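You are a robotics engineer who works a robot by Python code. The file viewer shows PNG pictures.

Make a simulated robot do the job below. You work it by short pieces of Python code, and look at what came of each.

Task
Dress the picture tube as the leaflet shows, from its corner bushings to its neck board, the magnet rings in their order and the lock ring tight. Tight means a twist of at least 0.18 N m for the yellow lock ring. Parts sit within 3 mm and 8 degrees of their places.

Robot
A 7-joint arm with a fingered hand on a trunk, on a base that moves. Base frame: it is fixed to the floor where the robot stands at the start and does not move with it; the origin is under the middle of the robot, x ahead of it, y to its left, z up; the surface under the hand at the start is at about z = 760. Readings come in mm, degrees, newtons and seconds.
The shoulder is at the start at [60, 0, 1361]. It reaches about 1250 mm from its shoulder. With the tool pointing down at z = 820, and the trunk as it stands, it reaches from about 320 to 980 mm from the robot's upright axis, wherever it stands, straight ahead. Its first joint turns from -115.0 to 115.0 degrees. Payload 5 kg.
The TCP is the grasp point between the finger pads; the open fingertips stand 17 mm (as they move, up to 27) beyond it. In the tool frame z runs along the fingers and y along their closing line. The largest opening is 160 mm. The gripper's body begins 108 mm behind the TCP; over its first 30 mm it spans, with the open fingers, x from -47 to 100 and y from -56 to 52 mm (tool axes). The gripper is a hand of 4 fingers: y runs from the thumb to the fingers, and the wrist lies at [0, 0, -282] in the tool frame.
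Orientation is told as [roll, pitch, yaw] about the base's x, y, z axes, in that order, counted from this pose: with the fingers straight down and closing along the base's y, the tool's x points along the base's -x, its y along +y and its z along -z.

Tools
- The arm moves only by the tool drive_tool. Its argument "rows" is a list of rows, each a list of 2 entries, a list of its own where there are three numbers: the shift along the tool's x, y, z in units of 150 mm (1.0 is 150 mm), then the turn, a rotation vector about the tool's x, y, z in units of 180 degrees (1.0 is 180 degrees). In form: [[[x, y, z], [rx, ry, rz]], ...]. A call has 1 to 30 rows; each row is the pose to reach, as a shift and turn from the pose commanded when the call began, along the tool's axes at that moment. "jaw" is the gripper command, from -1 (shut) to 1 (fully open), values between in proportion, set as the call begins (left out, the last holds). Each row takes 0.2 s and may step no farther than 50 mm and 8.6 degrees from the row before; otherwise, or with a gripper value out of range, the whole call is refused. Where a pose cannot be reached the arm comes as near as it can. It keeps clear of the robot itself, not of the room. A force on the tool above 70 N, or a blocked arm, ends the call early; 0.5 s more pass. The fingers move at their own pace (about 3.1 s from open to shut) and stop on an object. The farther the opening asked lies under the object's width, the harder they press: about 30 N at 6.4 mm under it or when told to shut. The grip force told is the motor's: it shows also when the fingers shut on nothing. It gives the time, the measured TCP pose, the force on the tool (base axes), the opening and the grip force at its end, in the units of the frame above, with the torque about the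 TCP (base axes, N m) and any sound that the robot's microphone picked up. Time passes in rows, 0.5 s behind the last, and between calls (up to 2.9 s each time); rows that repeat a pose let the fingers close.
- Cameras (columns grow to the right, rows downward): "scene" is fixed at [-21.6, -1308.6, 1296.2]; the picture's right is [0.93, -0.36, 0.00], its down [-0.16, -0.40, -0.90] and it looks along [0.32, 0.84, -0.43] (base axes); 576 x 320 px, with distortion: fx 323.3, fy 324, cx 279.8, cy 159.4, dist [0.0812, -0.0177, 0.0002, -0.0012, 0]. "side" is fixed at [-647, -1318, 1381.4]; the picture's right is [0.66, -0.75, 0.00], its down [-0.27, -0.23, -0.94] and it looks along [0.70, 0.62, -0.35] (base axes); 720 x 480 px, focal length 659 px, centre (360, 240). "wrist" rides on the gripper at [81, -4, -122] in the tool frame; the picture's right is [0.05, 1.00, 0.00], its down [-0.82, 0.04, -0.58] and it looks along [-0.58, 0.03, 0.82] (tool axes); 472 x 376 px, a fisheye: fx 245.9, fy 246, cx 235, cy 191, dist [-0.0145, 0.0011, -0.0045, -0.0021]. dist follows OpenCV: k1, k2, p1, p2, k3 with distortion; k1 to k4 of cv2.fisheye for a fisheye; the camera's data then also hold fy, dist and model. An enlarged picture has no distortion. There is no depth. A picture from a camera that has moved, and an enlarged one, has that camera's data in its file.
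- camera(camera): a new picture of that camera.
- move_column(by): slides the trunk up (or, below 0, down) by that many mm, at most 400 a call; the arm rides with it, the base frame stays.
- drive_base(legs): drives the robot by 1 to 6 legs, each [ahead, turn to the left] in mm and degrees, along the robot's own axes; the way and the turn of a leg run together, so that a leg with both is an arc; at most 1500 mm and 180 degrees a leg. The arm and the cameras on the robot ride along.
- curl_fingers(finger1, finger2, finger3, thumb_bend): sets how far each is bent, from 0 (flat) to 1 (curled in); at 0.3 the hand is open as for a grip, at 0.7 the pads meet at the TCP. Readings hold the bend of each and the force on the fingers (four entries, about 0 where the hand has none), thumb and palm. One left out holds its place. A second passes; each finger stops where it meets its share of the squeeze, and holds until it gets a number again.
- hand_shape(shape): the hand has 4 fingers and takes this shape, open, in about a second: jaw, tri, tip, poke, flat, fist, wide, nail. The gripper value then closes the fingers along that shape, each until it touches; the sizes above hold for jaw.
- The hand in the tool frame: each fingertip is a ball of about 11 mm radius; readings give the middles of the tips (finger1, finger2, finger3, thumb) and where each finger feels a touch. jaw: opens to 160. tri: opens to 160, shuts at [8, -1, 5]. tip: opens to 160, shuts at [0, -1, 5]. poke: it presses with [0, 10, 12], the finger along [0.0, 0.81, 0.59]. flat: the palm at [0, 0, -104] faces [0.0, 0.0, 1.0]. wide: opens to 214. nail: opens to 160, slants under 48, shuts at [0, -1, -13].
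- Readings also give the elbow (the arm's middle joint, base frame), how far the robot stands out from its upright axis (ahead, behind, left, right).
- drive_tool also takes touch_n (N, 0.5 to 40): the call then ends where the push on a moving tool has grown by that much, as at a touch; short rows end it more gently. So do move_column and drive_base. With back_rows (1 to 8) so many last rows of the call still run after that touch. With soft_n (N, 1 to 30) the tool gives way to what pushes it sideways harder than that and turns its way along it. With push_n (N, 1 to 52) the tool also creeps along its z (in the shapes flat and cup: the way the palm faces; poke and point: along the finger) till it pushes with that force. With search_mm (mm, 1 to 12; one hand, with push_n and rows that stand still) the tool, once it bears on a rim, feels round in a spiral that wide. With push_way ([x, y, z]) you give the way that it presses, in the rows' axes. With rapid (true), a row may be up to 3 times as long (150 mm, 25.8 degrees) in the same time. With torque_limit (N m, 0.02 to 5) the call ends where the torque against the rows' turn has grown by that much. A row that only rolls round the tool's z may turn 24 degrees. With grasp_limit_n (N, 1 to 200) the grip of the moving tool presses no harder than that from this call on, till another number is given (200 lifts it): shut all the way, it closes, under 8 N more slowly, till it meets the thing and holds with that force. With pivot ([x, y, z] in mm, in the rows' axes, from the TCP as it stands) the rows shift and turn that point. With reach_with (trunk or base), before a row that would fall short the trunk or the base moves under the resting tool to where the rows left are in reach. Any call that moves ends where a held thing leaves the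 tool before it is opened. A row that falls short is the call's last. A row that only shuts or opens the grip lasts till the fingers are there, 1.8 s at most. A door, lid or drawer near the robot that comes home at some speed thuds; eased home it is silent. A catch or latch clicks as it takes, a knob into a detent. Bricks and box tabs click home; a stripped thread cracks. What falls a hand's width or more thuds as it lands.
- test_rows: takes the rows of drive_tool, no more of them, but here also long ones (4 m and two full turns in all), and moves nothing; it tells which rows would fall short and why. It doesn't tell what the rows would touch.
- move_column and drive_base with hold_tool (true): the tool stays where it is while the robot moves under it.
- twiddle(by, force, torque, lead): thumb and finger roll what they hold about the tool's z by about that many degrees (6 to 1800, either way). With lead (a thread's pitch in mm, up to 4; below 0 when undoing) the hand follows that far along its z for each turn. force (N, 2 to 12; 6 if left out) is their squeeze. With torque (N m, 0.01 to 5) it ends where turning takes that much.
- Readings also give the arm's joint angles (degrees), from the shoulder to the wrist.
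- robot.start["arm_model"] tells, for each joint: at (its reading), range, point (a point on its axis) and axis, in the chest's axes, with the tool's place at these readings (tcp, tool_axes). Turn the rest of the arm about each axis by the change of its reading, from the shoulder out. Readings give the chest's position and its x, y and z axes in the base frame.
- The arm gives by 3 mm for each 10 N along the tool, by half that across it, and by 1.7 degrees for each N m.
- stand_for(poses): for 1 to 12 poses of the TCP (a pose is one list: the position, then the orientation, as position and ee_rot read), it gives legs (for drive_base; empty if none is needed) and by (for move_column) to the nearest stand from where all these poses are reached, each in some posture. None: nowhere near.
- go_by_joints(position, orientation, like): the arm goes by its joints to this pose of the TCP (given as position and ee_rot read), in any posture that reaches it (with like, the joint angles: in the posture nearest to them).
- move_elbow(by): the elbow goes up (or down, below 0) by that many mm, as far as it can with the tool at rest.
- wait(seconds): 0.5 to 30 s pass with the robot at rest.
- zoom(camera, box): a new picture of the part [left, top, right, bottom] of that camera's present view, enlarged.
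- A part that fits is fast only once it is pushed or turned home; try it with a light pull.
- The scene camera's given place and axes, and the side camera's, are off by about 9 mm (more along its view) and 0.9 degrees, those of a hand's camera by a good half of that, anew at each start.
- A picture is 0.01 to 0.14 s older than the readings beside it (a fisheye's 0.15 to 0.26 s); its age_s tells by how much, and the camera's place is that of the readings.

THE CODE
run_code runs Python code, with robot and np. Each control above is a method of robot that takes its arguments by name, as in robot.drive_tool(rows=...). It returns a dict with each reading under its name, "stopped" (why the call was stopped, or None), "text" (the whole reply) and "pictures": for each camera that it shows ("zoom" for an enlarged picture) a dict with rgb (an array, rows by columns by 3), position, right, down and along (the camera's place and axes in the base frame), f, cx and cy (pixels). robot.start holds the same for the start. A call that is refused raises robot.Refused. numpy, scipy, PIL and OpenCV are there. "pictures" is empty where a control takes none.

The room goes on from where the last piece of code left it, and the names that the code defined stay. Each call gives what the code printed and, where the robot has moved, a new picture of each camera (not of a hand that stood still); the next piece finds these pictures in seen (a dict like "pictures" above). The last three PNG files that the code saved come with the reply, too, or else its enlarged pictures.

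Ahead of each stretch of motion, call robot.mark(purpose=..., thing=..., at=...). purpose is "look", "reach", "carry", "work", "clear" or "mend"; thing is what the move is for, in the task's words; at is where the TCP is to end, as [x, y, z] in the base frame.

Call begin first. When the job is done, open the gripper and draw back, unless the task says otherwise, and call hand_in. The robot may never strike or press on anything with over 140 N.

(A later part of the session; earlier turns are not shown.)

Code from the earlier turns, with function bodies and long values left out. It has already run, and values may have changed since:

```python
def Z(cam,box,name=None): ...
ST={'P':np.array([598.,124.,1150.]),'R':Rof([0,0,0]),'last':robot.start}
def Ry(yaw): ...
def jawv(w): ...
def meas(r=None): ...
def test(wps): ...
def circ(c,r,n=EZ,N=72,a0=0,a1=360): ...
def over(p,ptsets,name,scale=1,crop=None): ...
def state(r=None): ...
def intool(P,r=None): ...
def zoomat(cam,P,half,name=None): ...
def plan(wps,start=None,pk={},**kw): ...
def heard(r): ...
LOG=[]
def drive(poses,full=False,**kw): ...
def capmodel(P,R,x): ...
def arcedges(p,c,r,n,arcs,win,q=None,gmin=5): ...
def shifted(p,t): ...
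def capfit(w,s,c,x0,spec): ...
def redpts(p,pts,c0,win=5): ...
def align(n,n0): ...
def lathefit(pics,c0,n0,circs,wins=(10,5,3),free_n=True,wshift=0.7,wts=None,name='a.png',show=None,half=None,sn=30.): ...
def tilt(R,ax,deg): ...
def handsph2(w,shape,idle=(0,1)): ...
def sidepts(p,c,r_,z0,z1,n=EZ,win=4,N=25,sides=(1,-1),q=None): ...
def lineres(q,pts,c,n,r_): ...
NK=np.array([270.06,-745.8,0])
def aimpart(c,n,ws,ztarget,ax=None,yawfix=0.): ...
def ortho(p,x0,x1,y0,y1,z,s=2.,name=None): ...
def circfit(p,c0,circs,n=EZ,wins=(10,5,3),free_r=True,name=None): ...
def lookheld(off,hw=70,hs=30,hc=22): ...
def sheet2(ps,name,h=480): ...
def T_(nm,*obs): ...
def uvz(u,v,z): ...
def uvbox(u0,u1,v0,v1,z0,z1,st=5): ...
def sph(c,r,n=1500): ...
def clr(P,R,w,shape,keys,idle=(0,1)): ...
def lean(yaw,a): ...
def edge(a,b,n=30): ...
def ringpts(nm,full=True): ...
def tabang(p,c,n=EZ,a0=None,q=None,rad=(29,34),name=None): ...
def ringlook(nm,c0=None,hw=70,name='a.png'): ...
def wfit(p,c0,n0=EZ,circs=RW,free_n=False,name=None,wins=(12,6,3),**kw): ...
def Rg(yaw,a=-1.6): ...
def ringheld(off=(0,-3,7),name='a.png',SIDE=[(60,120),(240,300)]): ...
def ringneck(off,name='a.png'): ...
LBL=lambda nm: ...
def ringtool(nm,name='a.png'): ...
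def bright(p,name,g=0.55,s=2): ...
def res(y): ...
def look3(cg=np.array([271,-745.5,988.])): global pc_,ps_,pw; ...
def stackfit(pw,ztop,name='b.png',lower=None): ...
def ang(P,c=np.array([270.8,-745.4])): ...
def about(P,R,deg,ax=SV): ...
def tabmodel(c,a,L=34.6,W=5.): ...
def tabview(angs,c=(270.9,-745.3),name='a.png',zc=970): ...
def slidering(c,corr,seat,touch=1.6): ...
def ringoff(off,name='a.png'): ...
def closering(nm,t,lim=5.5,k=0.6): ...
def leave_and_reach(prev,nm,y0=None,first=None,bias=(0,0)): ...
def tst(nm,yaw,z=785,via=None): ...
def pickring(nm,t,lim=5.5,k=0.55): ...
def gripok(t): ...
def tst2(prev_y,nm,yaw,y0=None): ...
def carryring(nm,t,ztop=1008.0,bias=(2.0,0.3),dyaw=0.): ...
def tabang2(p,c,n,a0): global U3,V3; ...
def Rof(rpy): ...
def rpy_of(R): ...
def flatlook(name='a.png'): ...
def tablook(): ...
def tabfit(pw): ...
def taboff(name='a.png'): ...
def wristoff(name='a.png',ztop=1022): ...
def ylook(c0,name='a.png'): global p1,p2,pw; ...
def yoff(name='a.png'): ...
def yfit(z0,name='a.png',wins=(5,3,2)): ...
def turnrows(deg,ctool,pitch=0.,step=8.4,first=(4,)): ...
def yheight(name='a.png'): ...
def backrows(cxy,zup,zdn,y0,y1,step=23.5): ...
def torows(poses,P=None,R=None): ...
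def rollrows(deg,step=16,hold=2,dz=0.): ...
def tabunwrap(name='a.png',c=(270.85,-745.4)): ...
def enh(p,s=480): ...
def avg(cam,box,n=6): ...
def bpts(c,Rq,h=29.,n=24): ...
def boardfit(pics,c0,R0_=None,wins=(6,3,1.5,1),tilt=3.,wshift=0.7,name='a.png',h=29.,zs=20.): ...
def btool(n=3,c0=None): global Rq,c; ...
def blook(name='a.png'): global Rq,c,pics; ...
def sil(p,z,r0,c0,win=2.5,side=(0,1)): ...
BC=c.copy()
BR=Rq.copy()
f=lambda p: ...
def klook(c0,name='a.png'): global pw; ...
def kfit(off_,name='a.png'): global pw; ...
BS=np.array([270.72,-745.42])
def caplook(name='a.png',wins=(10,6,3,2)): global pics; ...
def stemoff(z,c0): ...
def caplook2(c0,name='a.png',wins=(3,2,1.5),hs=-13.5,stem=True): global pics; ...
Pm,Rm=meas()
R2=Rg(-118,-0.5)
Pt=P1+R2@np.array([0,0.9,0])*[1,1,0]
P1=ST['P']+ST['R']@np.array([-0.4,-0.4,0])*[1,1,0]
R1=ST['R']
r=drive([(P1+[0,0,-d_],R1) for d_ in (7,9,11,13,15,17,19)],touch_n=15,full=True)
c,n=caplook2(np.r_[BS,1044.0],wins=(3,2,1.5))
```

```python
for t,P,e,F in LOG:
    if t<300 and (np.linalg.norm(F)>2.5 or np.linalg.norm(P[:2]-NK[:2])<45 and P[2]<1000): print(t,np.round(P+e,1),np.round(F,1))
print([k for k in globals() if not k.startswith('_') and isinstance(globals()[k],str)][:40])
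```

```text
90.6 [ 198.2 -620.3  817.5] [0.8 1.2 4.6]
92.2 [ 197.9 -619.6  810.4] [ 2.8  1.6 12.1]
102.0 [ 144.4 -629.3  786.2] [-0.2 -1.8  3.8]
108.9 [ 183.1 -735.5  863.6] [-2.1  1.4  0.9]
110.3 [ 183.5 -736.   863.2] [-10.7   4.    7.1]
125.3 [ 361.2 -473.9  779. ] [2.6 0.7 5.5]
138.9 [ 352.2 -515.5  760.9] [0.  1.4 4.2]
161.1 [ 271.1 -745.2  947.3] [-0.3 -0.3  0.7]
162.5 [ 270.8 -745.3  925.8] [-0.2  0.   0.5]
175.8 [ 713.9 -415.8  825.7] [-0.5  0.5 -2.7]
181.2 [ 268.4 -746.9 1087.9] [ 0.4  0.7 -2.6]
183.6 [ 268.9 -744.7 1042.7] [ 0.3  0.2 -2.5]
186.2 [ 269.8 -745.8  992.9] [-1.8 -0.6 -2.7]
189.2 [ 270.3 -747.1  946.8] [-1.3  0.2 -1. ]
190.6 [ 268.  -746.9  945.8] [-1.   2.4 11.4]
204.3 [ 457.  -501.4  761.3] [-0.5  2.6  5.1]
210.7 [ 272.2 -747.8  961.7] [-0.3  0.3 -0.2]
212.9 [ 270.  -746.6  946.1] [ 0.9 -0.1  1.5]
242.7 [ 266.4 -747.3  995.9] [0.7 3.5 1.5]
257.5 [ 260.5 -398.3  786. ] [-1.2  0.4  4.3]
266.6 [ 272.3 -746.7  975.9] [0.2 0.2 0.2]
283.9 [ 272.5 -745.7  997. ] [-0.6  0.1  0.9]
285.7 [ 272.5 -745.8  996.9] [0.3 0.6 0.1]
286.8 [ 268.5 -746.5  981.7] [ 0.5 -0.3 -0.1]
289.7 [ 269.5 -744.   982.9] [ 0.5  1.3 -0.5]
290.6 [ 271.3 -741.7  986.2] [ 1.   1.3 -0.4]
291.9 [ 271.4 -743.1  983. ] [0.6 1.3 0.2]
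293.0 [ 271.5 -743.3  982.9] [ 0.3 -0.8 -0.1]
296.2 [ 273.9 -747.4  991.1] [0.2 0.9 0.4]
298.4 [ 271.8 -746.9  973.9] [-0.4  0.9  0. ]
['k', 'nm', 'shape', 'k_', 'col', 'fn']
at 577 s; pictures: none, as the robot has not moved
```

```python
for t,P,e,F in LOG:
    if t<250: print(t,np.round(P+e,1),np.round(e[2],1),np.round(F,1))
```

```text
85.2 [ 198.4 -621.5  826. ] 1.5 [ 0.2 -0.2 -1. ]
86.5 [ 198.6 -620.   821.5] 0.0 [-0.1  0.3  1.6]
88.0 [ 199.4 -618.4  820.5] 0.0 [-0.1  0.6  1.7]
89.2 [ 199.3 -618.9  820. ] 0.0 [0.7 0.3 1.2]
90.6 [ 198.2 -620.3  817.5] 1.9 [0.8 1.2 4.6]
92.2 [ 197.9 -619.6  810.4] 5.1 [ 2.8  1.6 12.1]
95.3 [ 144.  -629.5  852.9] 2.9 [-0.6  0.3 -0.7]
99.1 [ 143.9 -630.2  794.2] 2.2 [-0.5  0.9  0.1]
100.5 [ 144.9 -629.9  784. ] -1.3 [-0.3 -0.2 -0.4]
102.0 [ 144.4 -629.3  786.2] 0.9 [-0.2 -1.8  3.8]
106.6 [ 167.6 -729.3  873. ] -0.5 [ 0.3 -0.3 -0.5]
108.9 [ 183.1 -735.5  863.6] 0.2 [-2.1  1.4  0.9]
110.3 [ 183.5 -736.   863.2] 2.8 [-10.7   4.    7.1]
112.2 [ 150.8 -726.5  882. ] 0.0 [-0.3 -0.2 -0.2]
118.1 [ 360.4 -478.4  861.3] 1.3 [ 0.6 -0.2  0.6]
120.7 [ 360.3 -474.4  784.2] -1.8 [0.  0.7 0.3]
122.2 [ 361.6 -474.4  778.9] 0.0 [ 0.4 -0.4  0.7]
125.3 [ 361.2 -473.9  779. ] 2.3 [2.6 0.7 5.5]
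126.6 [ 360.2 -474.7  788.2] 0.0 [ 0.4 -0.5  0.1]
130.3 [ 354.3 -510.4  810.6] -1.4 [ 0.  -0.6  1.1]
133.9 [ 353.6 -513.5  791.4] -0.6 [-0.9 -0.2 -0.7]
135.3 [ 353.9 -512.4  763.9] -1.1 [ 0.4 -0.3  0.8]
137.0 [ 351.1 -515.8  758.5] 0.0 [0.1 0.8 1.5]
138.9 [ 352.2 -515.5  760.9] 1.8 [0.  1.4 4.2]
140.3 [ 353.5 -516.4  776.8] -2.3 [ 0.6  0.6 -0.2]
142.3 [ 398.5 -543.7  770.3] -1.8 [ 0.  -0.3 -0.6]
145.2 [ 392.3 -550.5  816.3] -0.2 [0.5 0.5 0. ]
147.0 [ 405.4 -507.6  828.6] -1.4 [0.3 0.2 0.4]
149.8 [ 406.6 -508.6  781.8] -1.2 [0.9 0.1 0.2]
151.0 [ 405.3 -508.3  778.6] -0.1 [ 1.2 -0.5  0.3]
154.1 [ 405.4 -508.2  778.9] 0.8 [-0.1 -0.8  1.8]
155.5 [ 403.6 -507.6  796.6] -1.5 [ 1.4 -0.8  0.1]
159.2 [ 271.2 -745.1 1045.8] -2.2 [ 0.5  0.2 -0.7]
161.1 [ 271.1 -745.2  947.3] -0.7 [-0.3 -0.3  0.7]
162.5 [ 270.8 -745.3  925.8] -3.2 [-0.2  0.   0.5]
165.8 [ 270.6 -745.  1063.6] -0.4 [-0.4  0.2  0. ]
170.6 [ 581.9 -386.4  868.6] 0.6 [-0.3  0.7  0.3]
172.7 [ 714.7 -413.6  814. ] 0.1 [-0.3  0.5 -0.1]
174.6 [ 713.3 -415.5  813.1] 1.3 [ 1.  -0.2  0.4]
175.8 [ 713.9 -415.8  825.7] -0.1 [-0.5  0.5 -2.7]
181.2 [ 268.4 -746.9 1087.9] -2.1 [ 0.4  0.7 -2.6]
183.6 [ 268.9 -744.7 1042.7] 1.1 [ 0.3  0.2 -2.5]
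186.2 [ 269.8 -745.8  992.9] 1.3 [-1.8 -0.6 -2.7]
189.2 [ 270.3 -747.1  946.8] 0.0 [-1.3  0.2 -1. ]
190.6 [ 268.  -746.9  945.8] 4.7 [-1.   2.4 11.4]
193.4 [ 269.4 -745.7 1057.6] -2.4 [ 0.1 -0.6  0.5]
196.4 [ 454.2 -505.6  849.3] -0.7 [-0.2 -0.1  0.5]
199.6 [ 455.1 -502.5  780.6] -3.4 [-0.2 -0.6 -0.7]
201.9 [ 456.9 -502.2  759.9] 0.0 [ 0.1 -0.1  2. ]
204.3 [ 457.  -501.4  761.3] 2.1 [-0.5  2.6  5.1]
208.8 [ 271.2 -745.5 1039.5] 1.5 [-0.2  0.1 -0.5]
210.7 [ 272.2 -747.8  961.7] 1.6 [-0.3  0.3 -0.2]
212.9 [ 270.  -746.6  946.1] 2.4 [ 0.9 -0.1  1.5]
214.7 [ 268.5 -746.4 1049.7] -2.3 [ 0.1 -0.2  0.8]
221.0 [766.6 326.4 939.2] -0.8 [-0.2 -0.2  0.6]
225.4 [772.5 326.4 820.1] 2.1 [ 0.1 -0.9 -0.4]
226.9 [772.7 325.  797.3] 0.8 [-0.5  0.   0.1]
228.8 [772.7 325.1 797.4] 0.9 [0.5 0.5 0.7]
233.9 [ 461.6 -263.5 1100.8] 2.2 [ 0.1  0.  -0.3]
237.2 [ 269.4 -743.9 1077.2] 1.2 [0.4 0.1 0.2]
238.5 [ 267.9 -749.2 1055.2] 0.3 [-0.9  0.1 -0.6]
242.7 [ 266.4 -747.3  995.9] -0.0 [0.7 3.5 1.5]
246.9 [ 267.4 -748.7 1059.7] 1.7 [-0.9  0.2  0. ]
249.9 [ 260.  -400.5  852.4] 2.4 [-0.2  0.2  0.7]
at 577 s; pictures: none, as the robot has not moved
```

```python
a=zoomat('side',[271,-745.5,950],22); b=zoomat('scene',[271,-745.5,950],17)
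g=lambda p:dict(p,rgb=(255*(p['rgb']/255.)**0.65).astype(np.uint8))
E=[circ(np.r_[270.9,-745.4,z],r_,N=60) for z,r_ in ((961.3,25),(957,21.5),(947,21.5),(947,28))]
sheet2([{'rgb':np.array(over(g(p),E,None,600/p['rgb'].shape[0]))[:,s:s+800]} for p,s in zip((a,b),(50,140))],'a.png',600)
l1=Z('side',[555,168,640,228]); sheet2([l1],'b.png',900)
l2=Z('scene',[370,140,450,190]); sheet2([l2],'c.png',800)
```

```text
at 577 s; pictures: a.png, b.png, c.png
```

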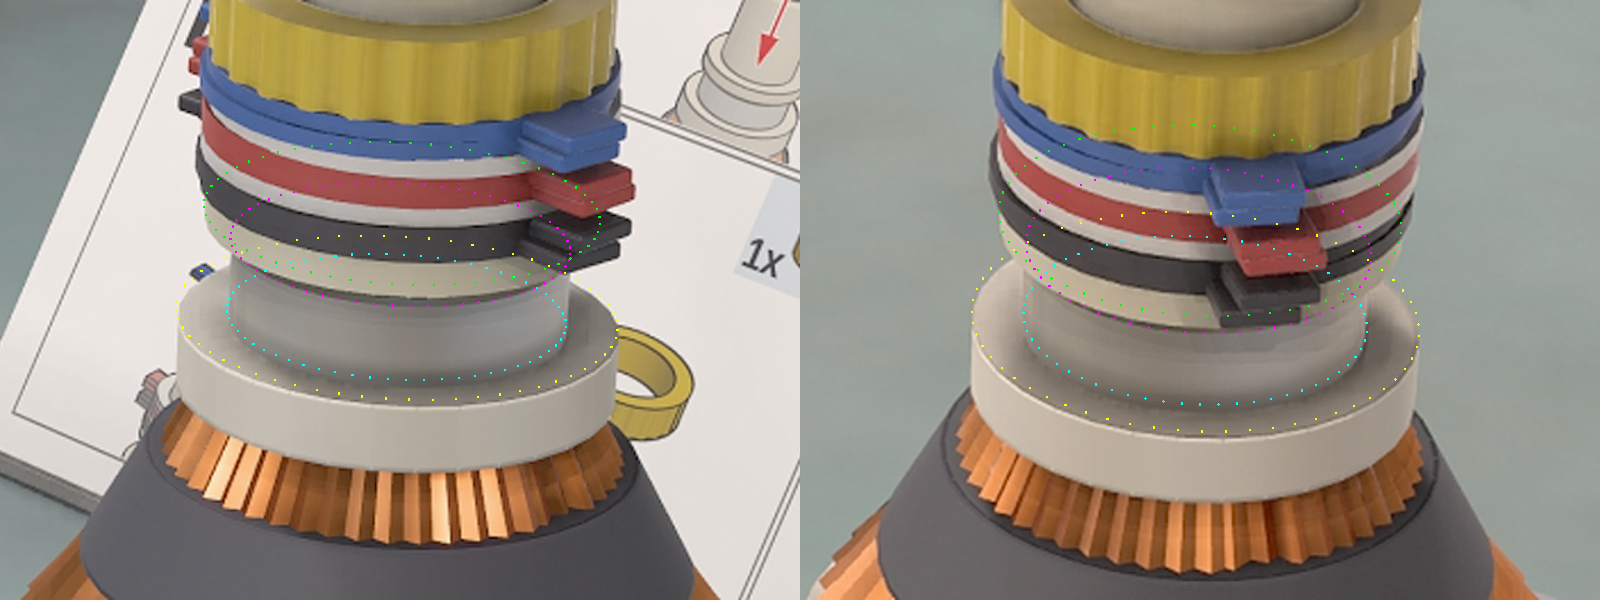

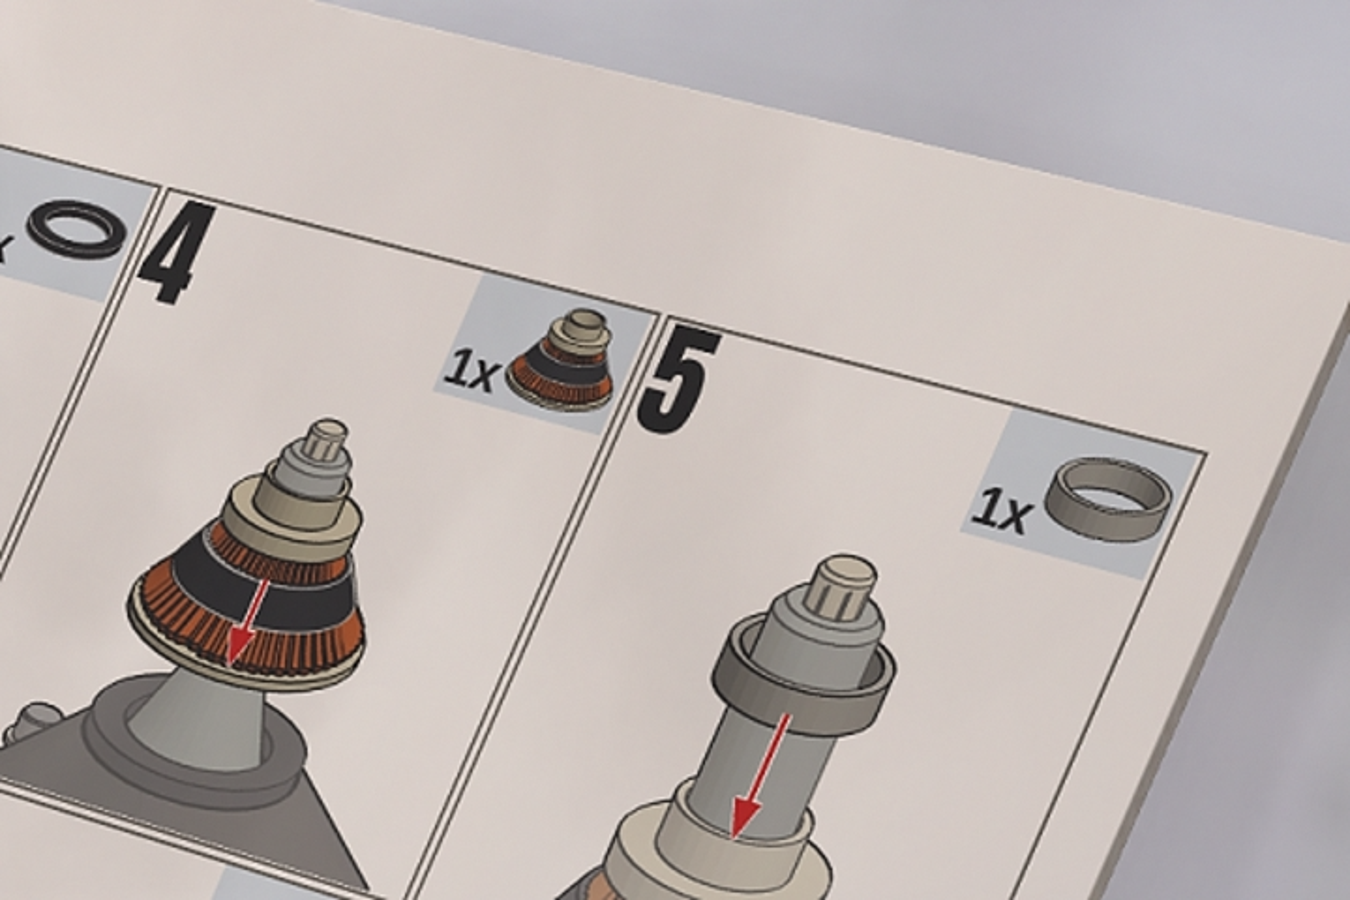

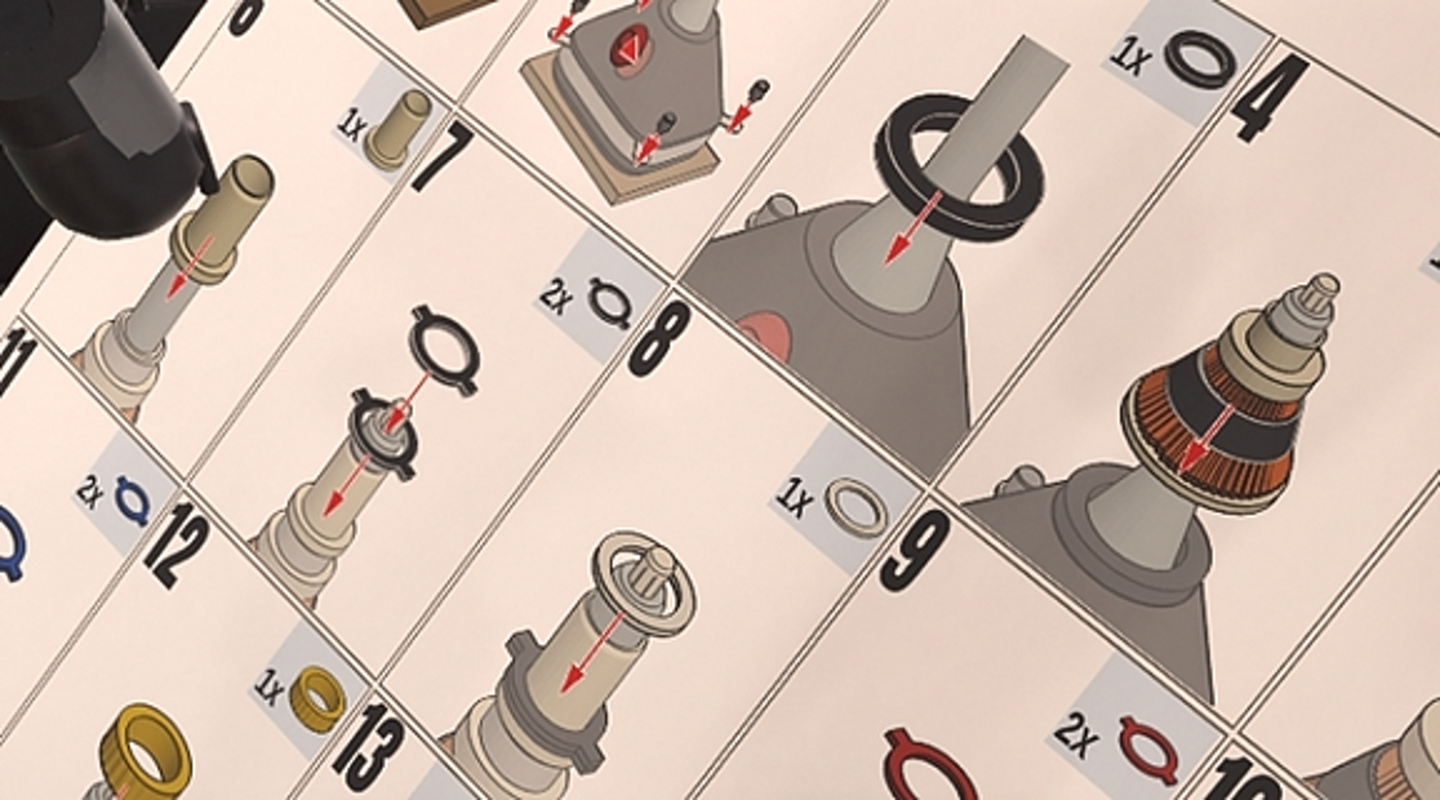

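```python
P0_=ST['P'].copy(); Pe=np.array([300,-585,1190.])
wps=[(P0_+[0,0,75],Ry(-118)),(Pe,Ry(-118))]
ps=plan(wps,pk=dict(v=42,acc=13,vend=8,rnd=40),w=30,skip=('table','nboard','neck'),lim=30); t=test(ps); print(t)
if t.startswith('every'):
    robot.mark(purpose='clear',thing='picture tube',at=Pe.tolist())
    r=drive(ps,jaw=1); r=robot.wait(seconds=1.5); ST['last']=r; print(r['grip_width'],heard(r))
    a=zoomat('side',[271,-745.5,905],85); b=zoomat('scene',[271,-745.5,890],75)
    sheet2([{'rgb':a['rgb'][:,90:630]},{'rgb':b['rgb'][:,110:466]}],'a.png',800)
    pb=[zoomat('side',BC,30),zoomat('scene',BC,24)]; boardfit(pb,BC,BR,name=None); c,n=caplook2(np.r_[BS,1044.0],name='b.png',wins=(3,2,1.5)); _=yheight(None); tabunwrap('c.png')
```

```text
9 rows {}
every row is in reach
fingertips at the last pose, as now bent (base frame): [[420.0, -614.0, 1198.0], [309.0, -589.0, 1203.0], [391.0, -667.0, 1198.0], [290.0, -578.0, 1204.0]]
t 578.9 pos [299.2, -584.7, 1190.4] rot [0.0, 0.0, -118.1] F [0.5, 0.4, -1.5] T [0.02, 0.01, 0.01] w 135.9 g 0.1 | stopped: None
   meas-cmd [-0.8  0.3  0.4]
160.1 ['mean force: [-0.07, -0.11, 0.13]']
board [ 270.72 -745.4  1030.43] tilt/yaw [-0.03  0.04  2.42] ws [0. 0. 0.] n [58, 70] mad 0.04
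cap [ 270.42 -745.63 1044.14] [ 0. -0.  1.] tool [-158.01   48.77  144.58] off top [-0.3  -0.21] bottom [-0.34 -0.2 ] 1030.6441096408953
side bottom [983.1, 983.0, 983.0] top(inner) [993.7, 993.7, 993.7]
scene bottom [983.2, 983.1, 983.1] top(inner) [993.6, 993.6, 993.5]
at 581 s; pictures: scene, wrist, side, a.png, b.png, c.png
```

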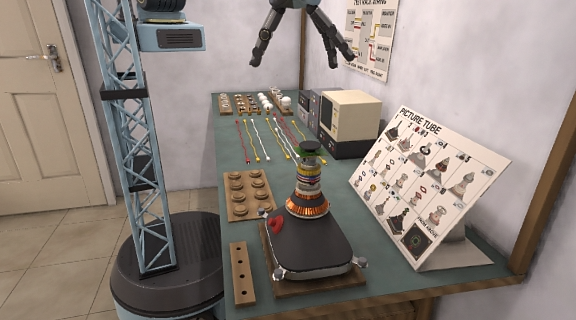

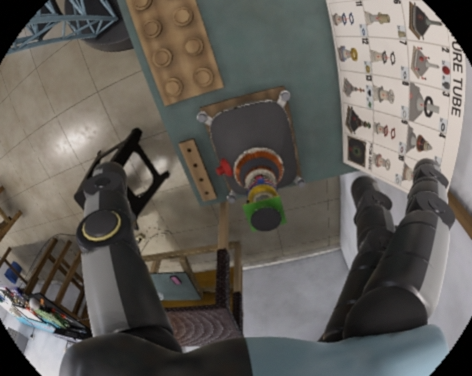

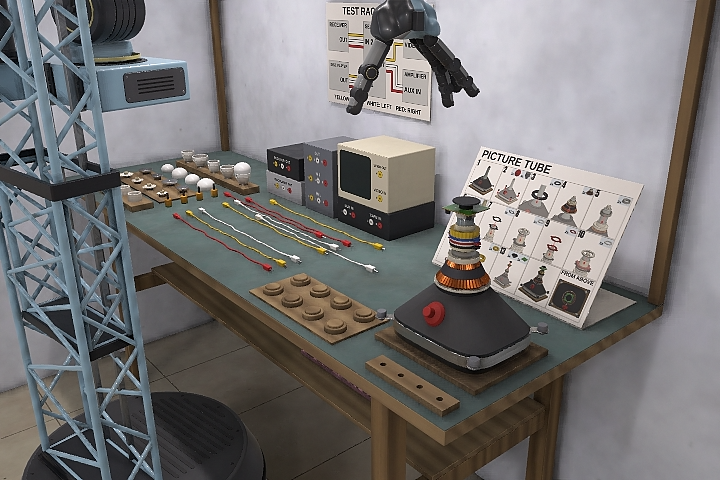

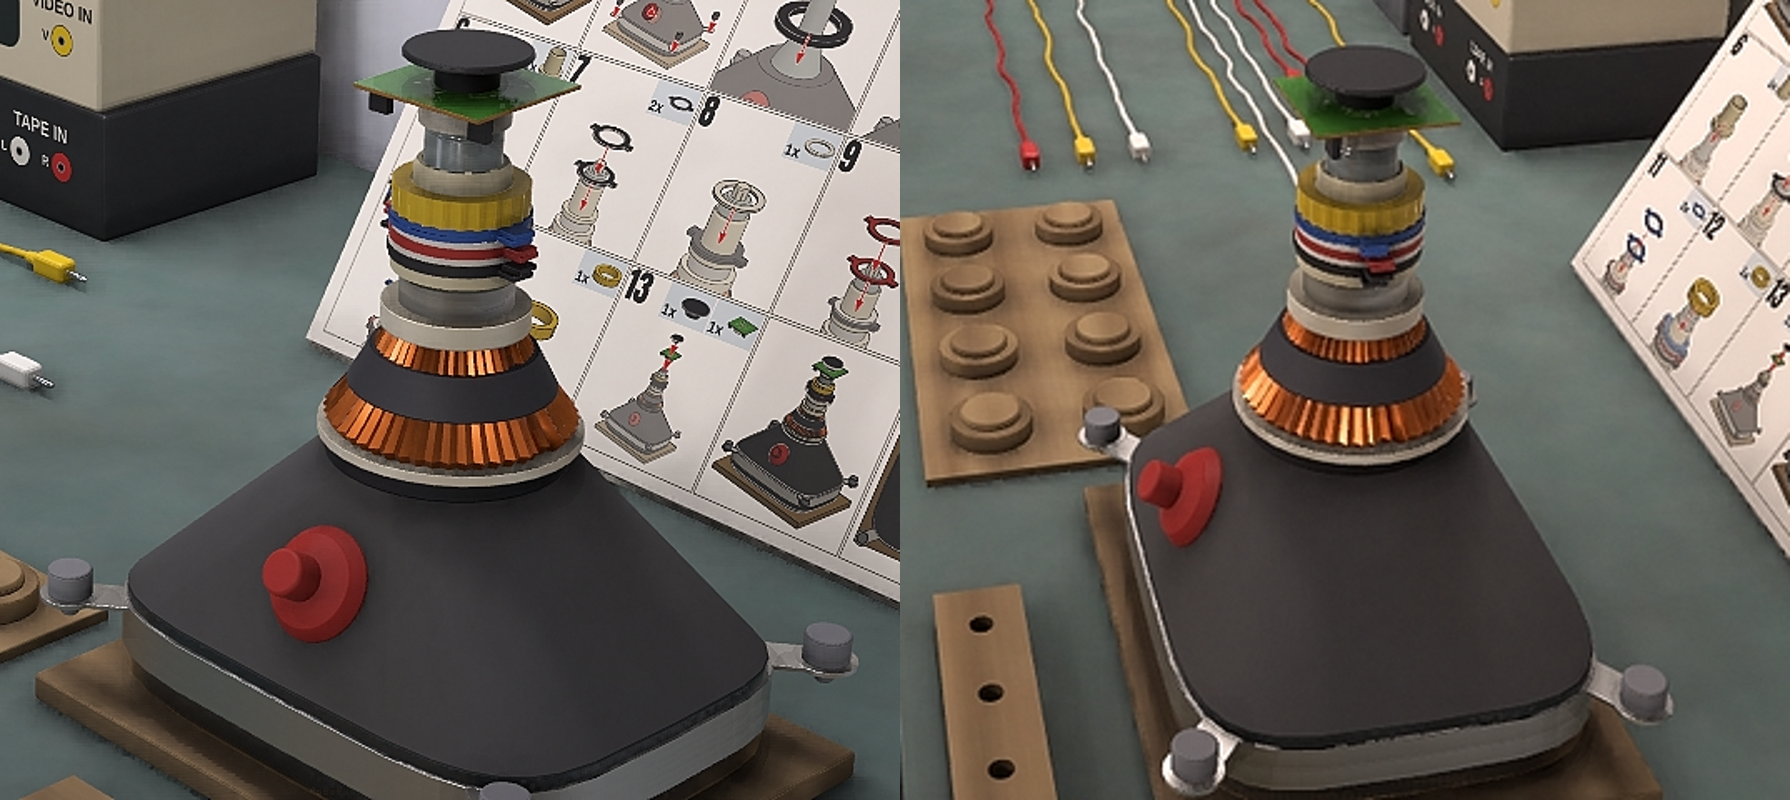

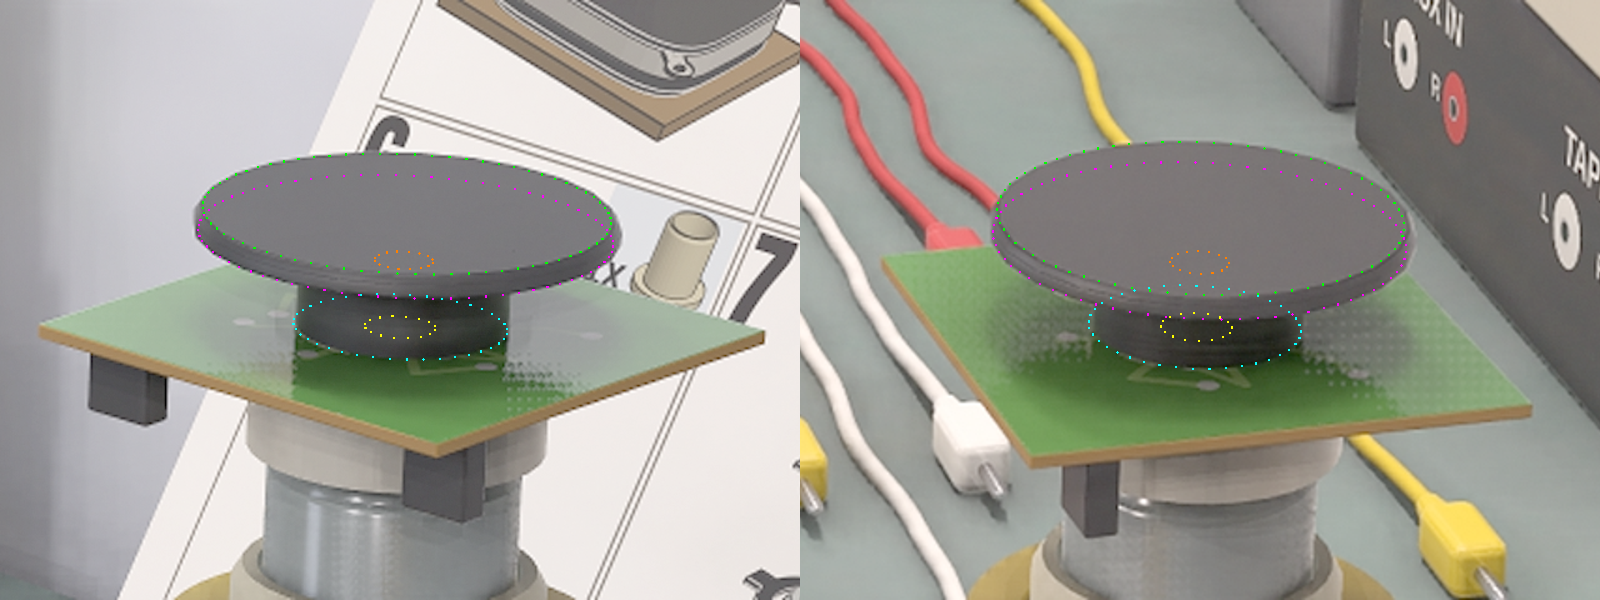

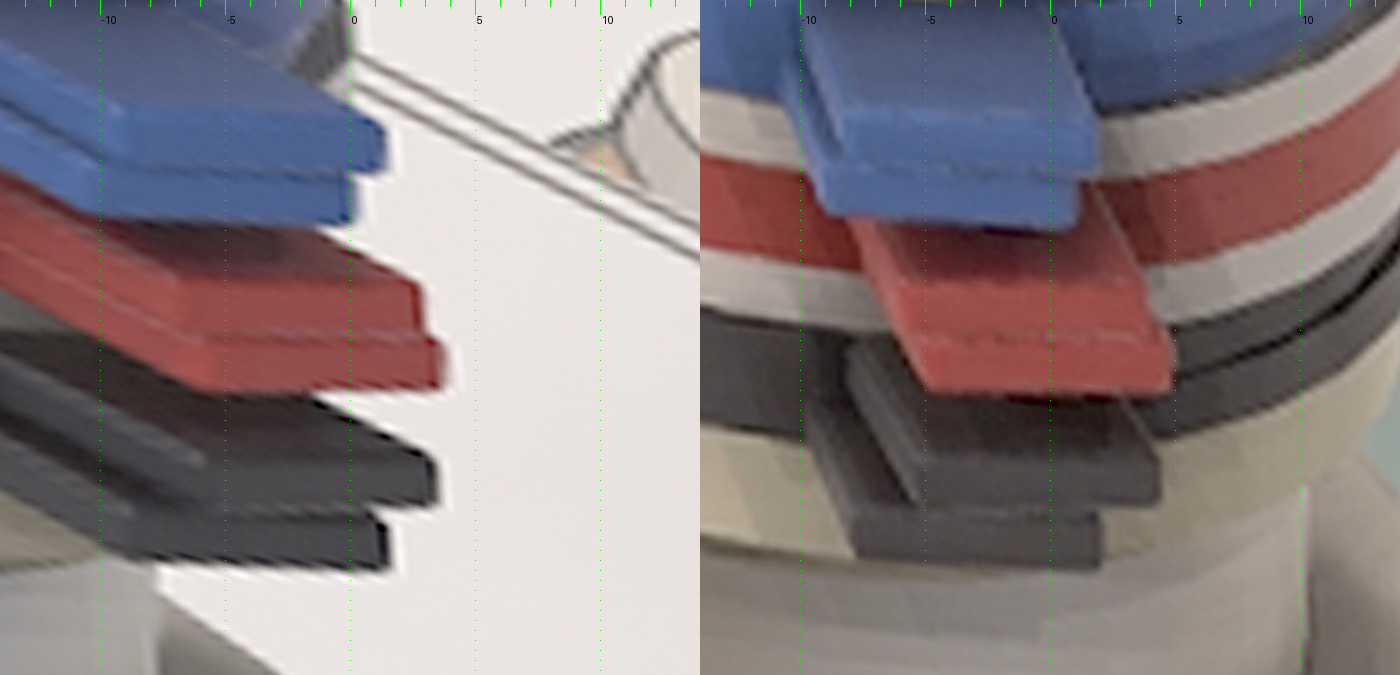

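Request:
hand_in()

```text
Handed in.
```

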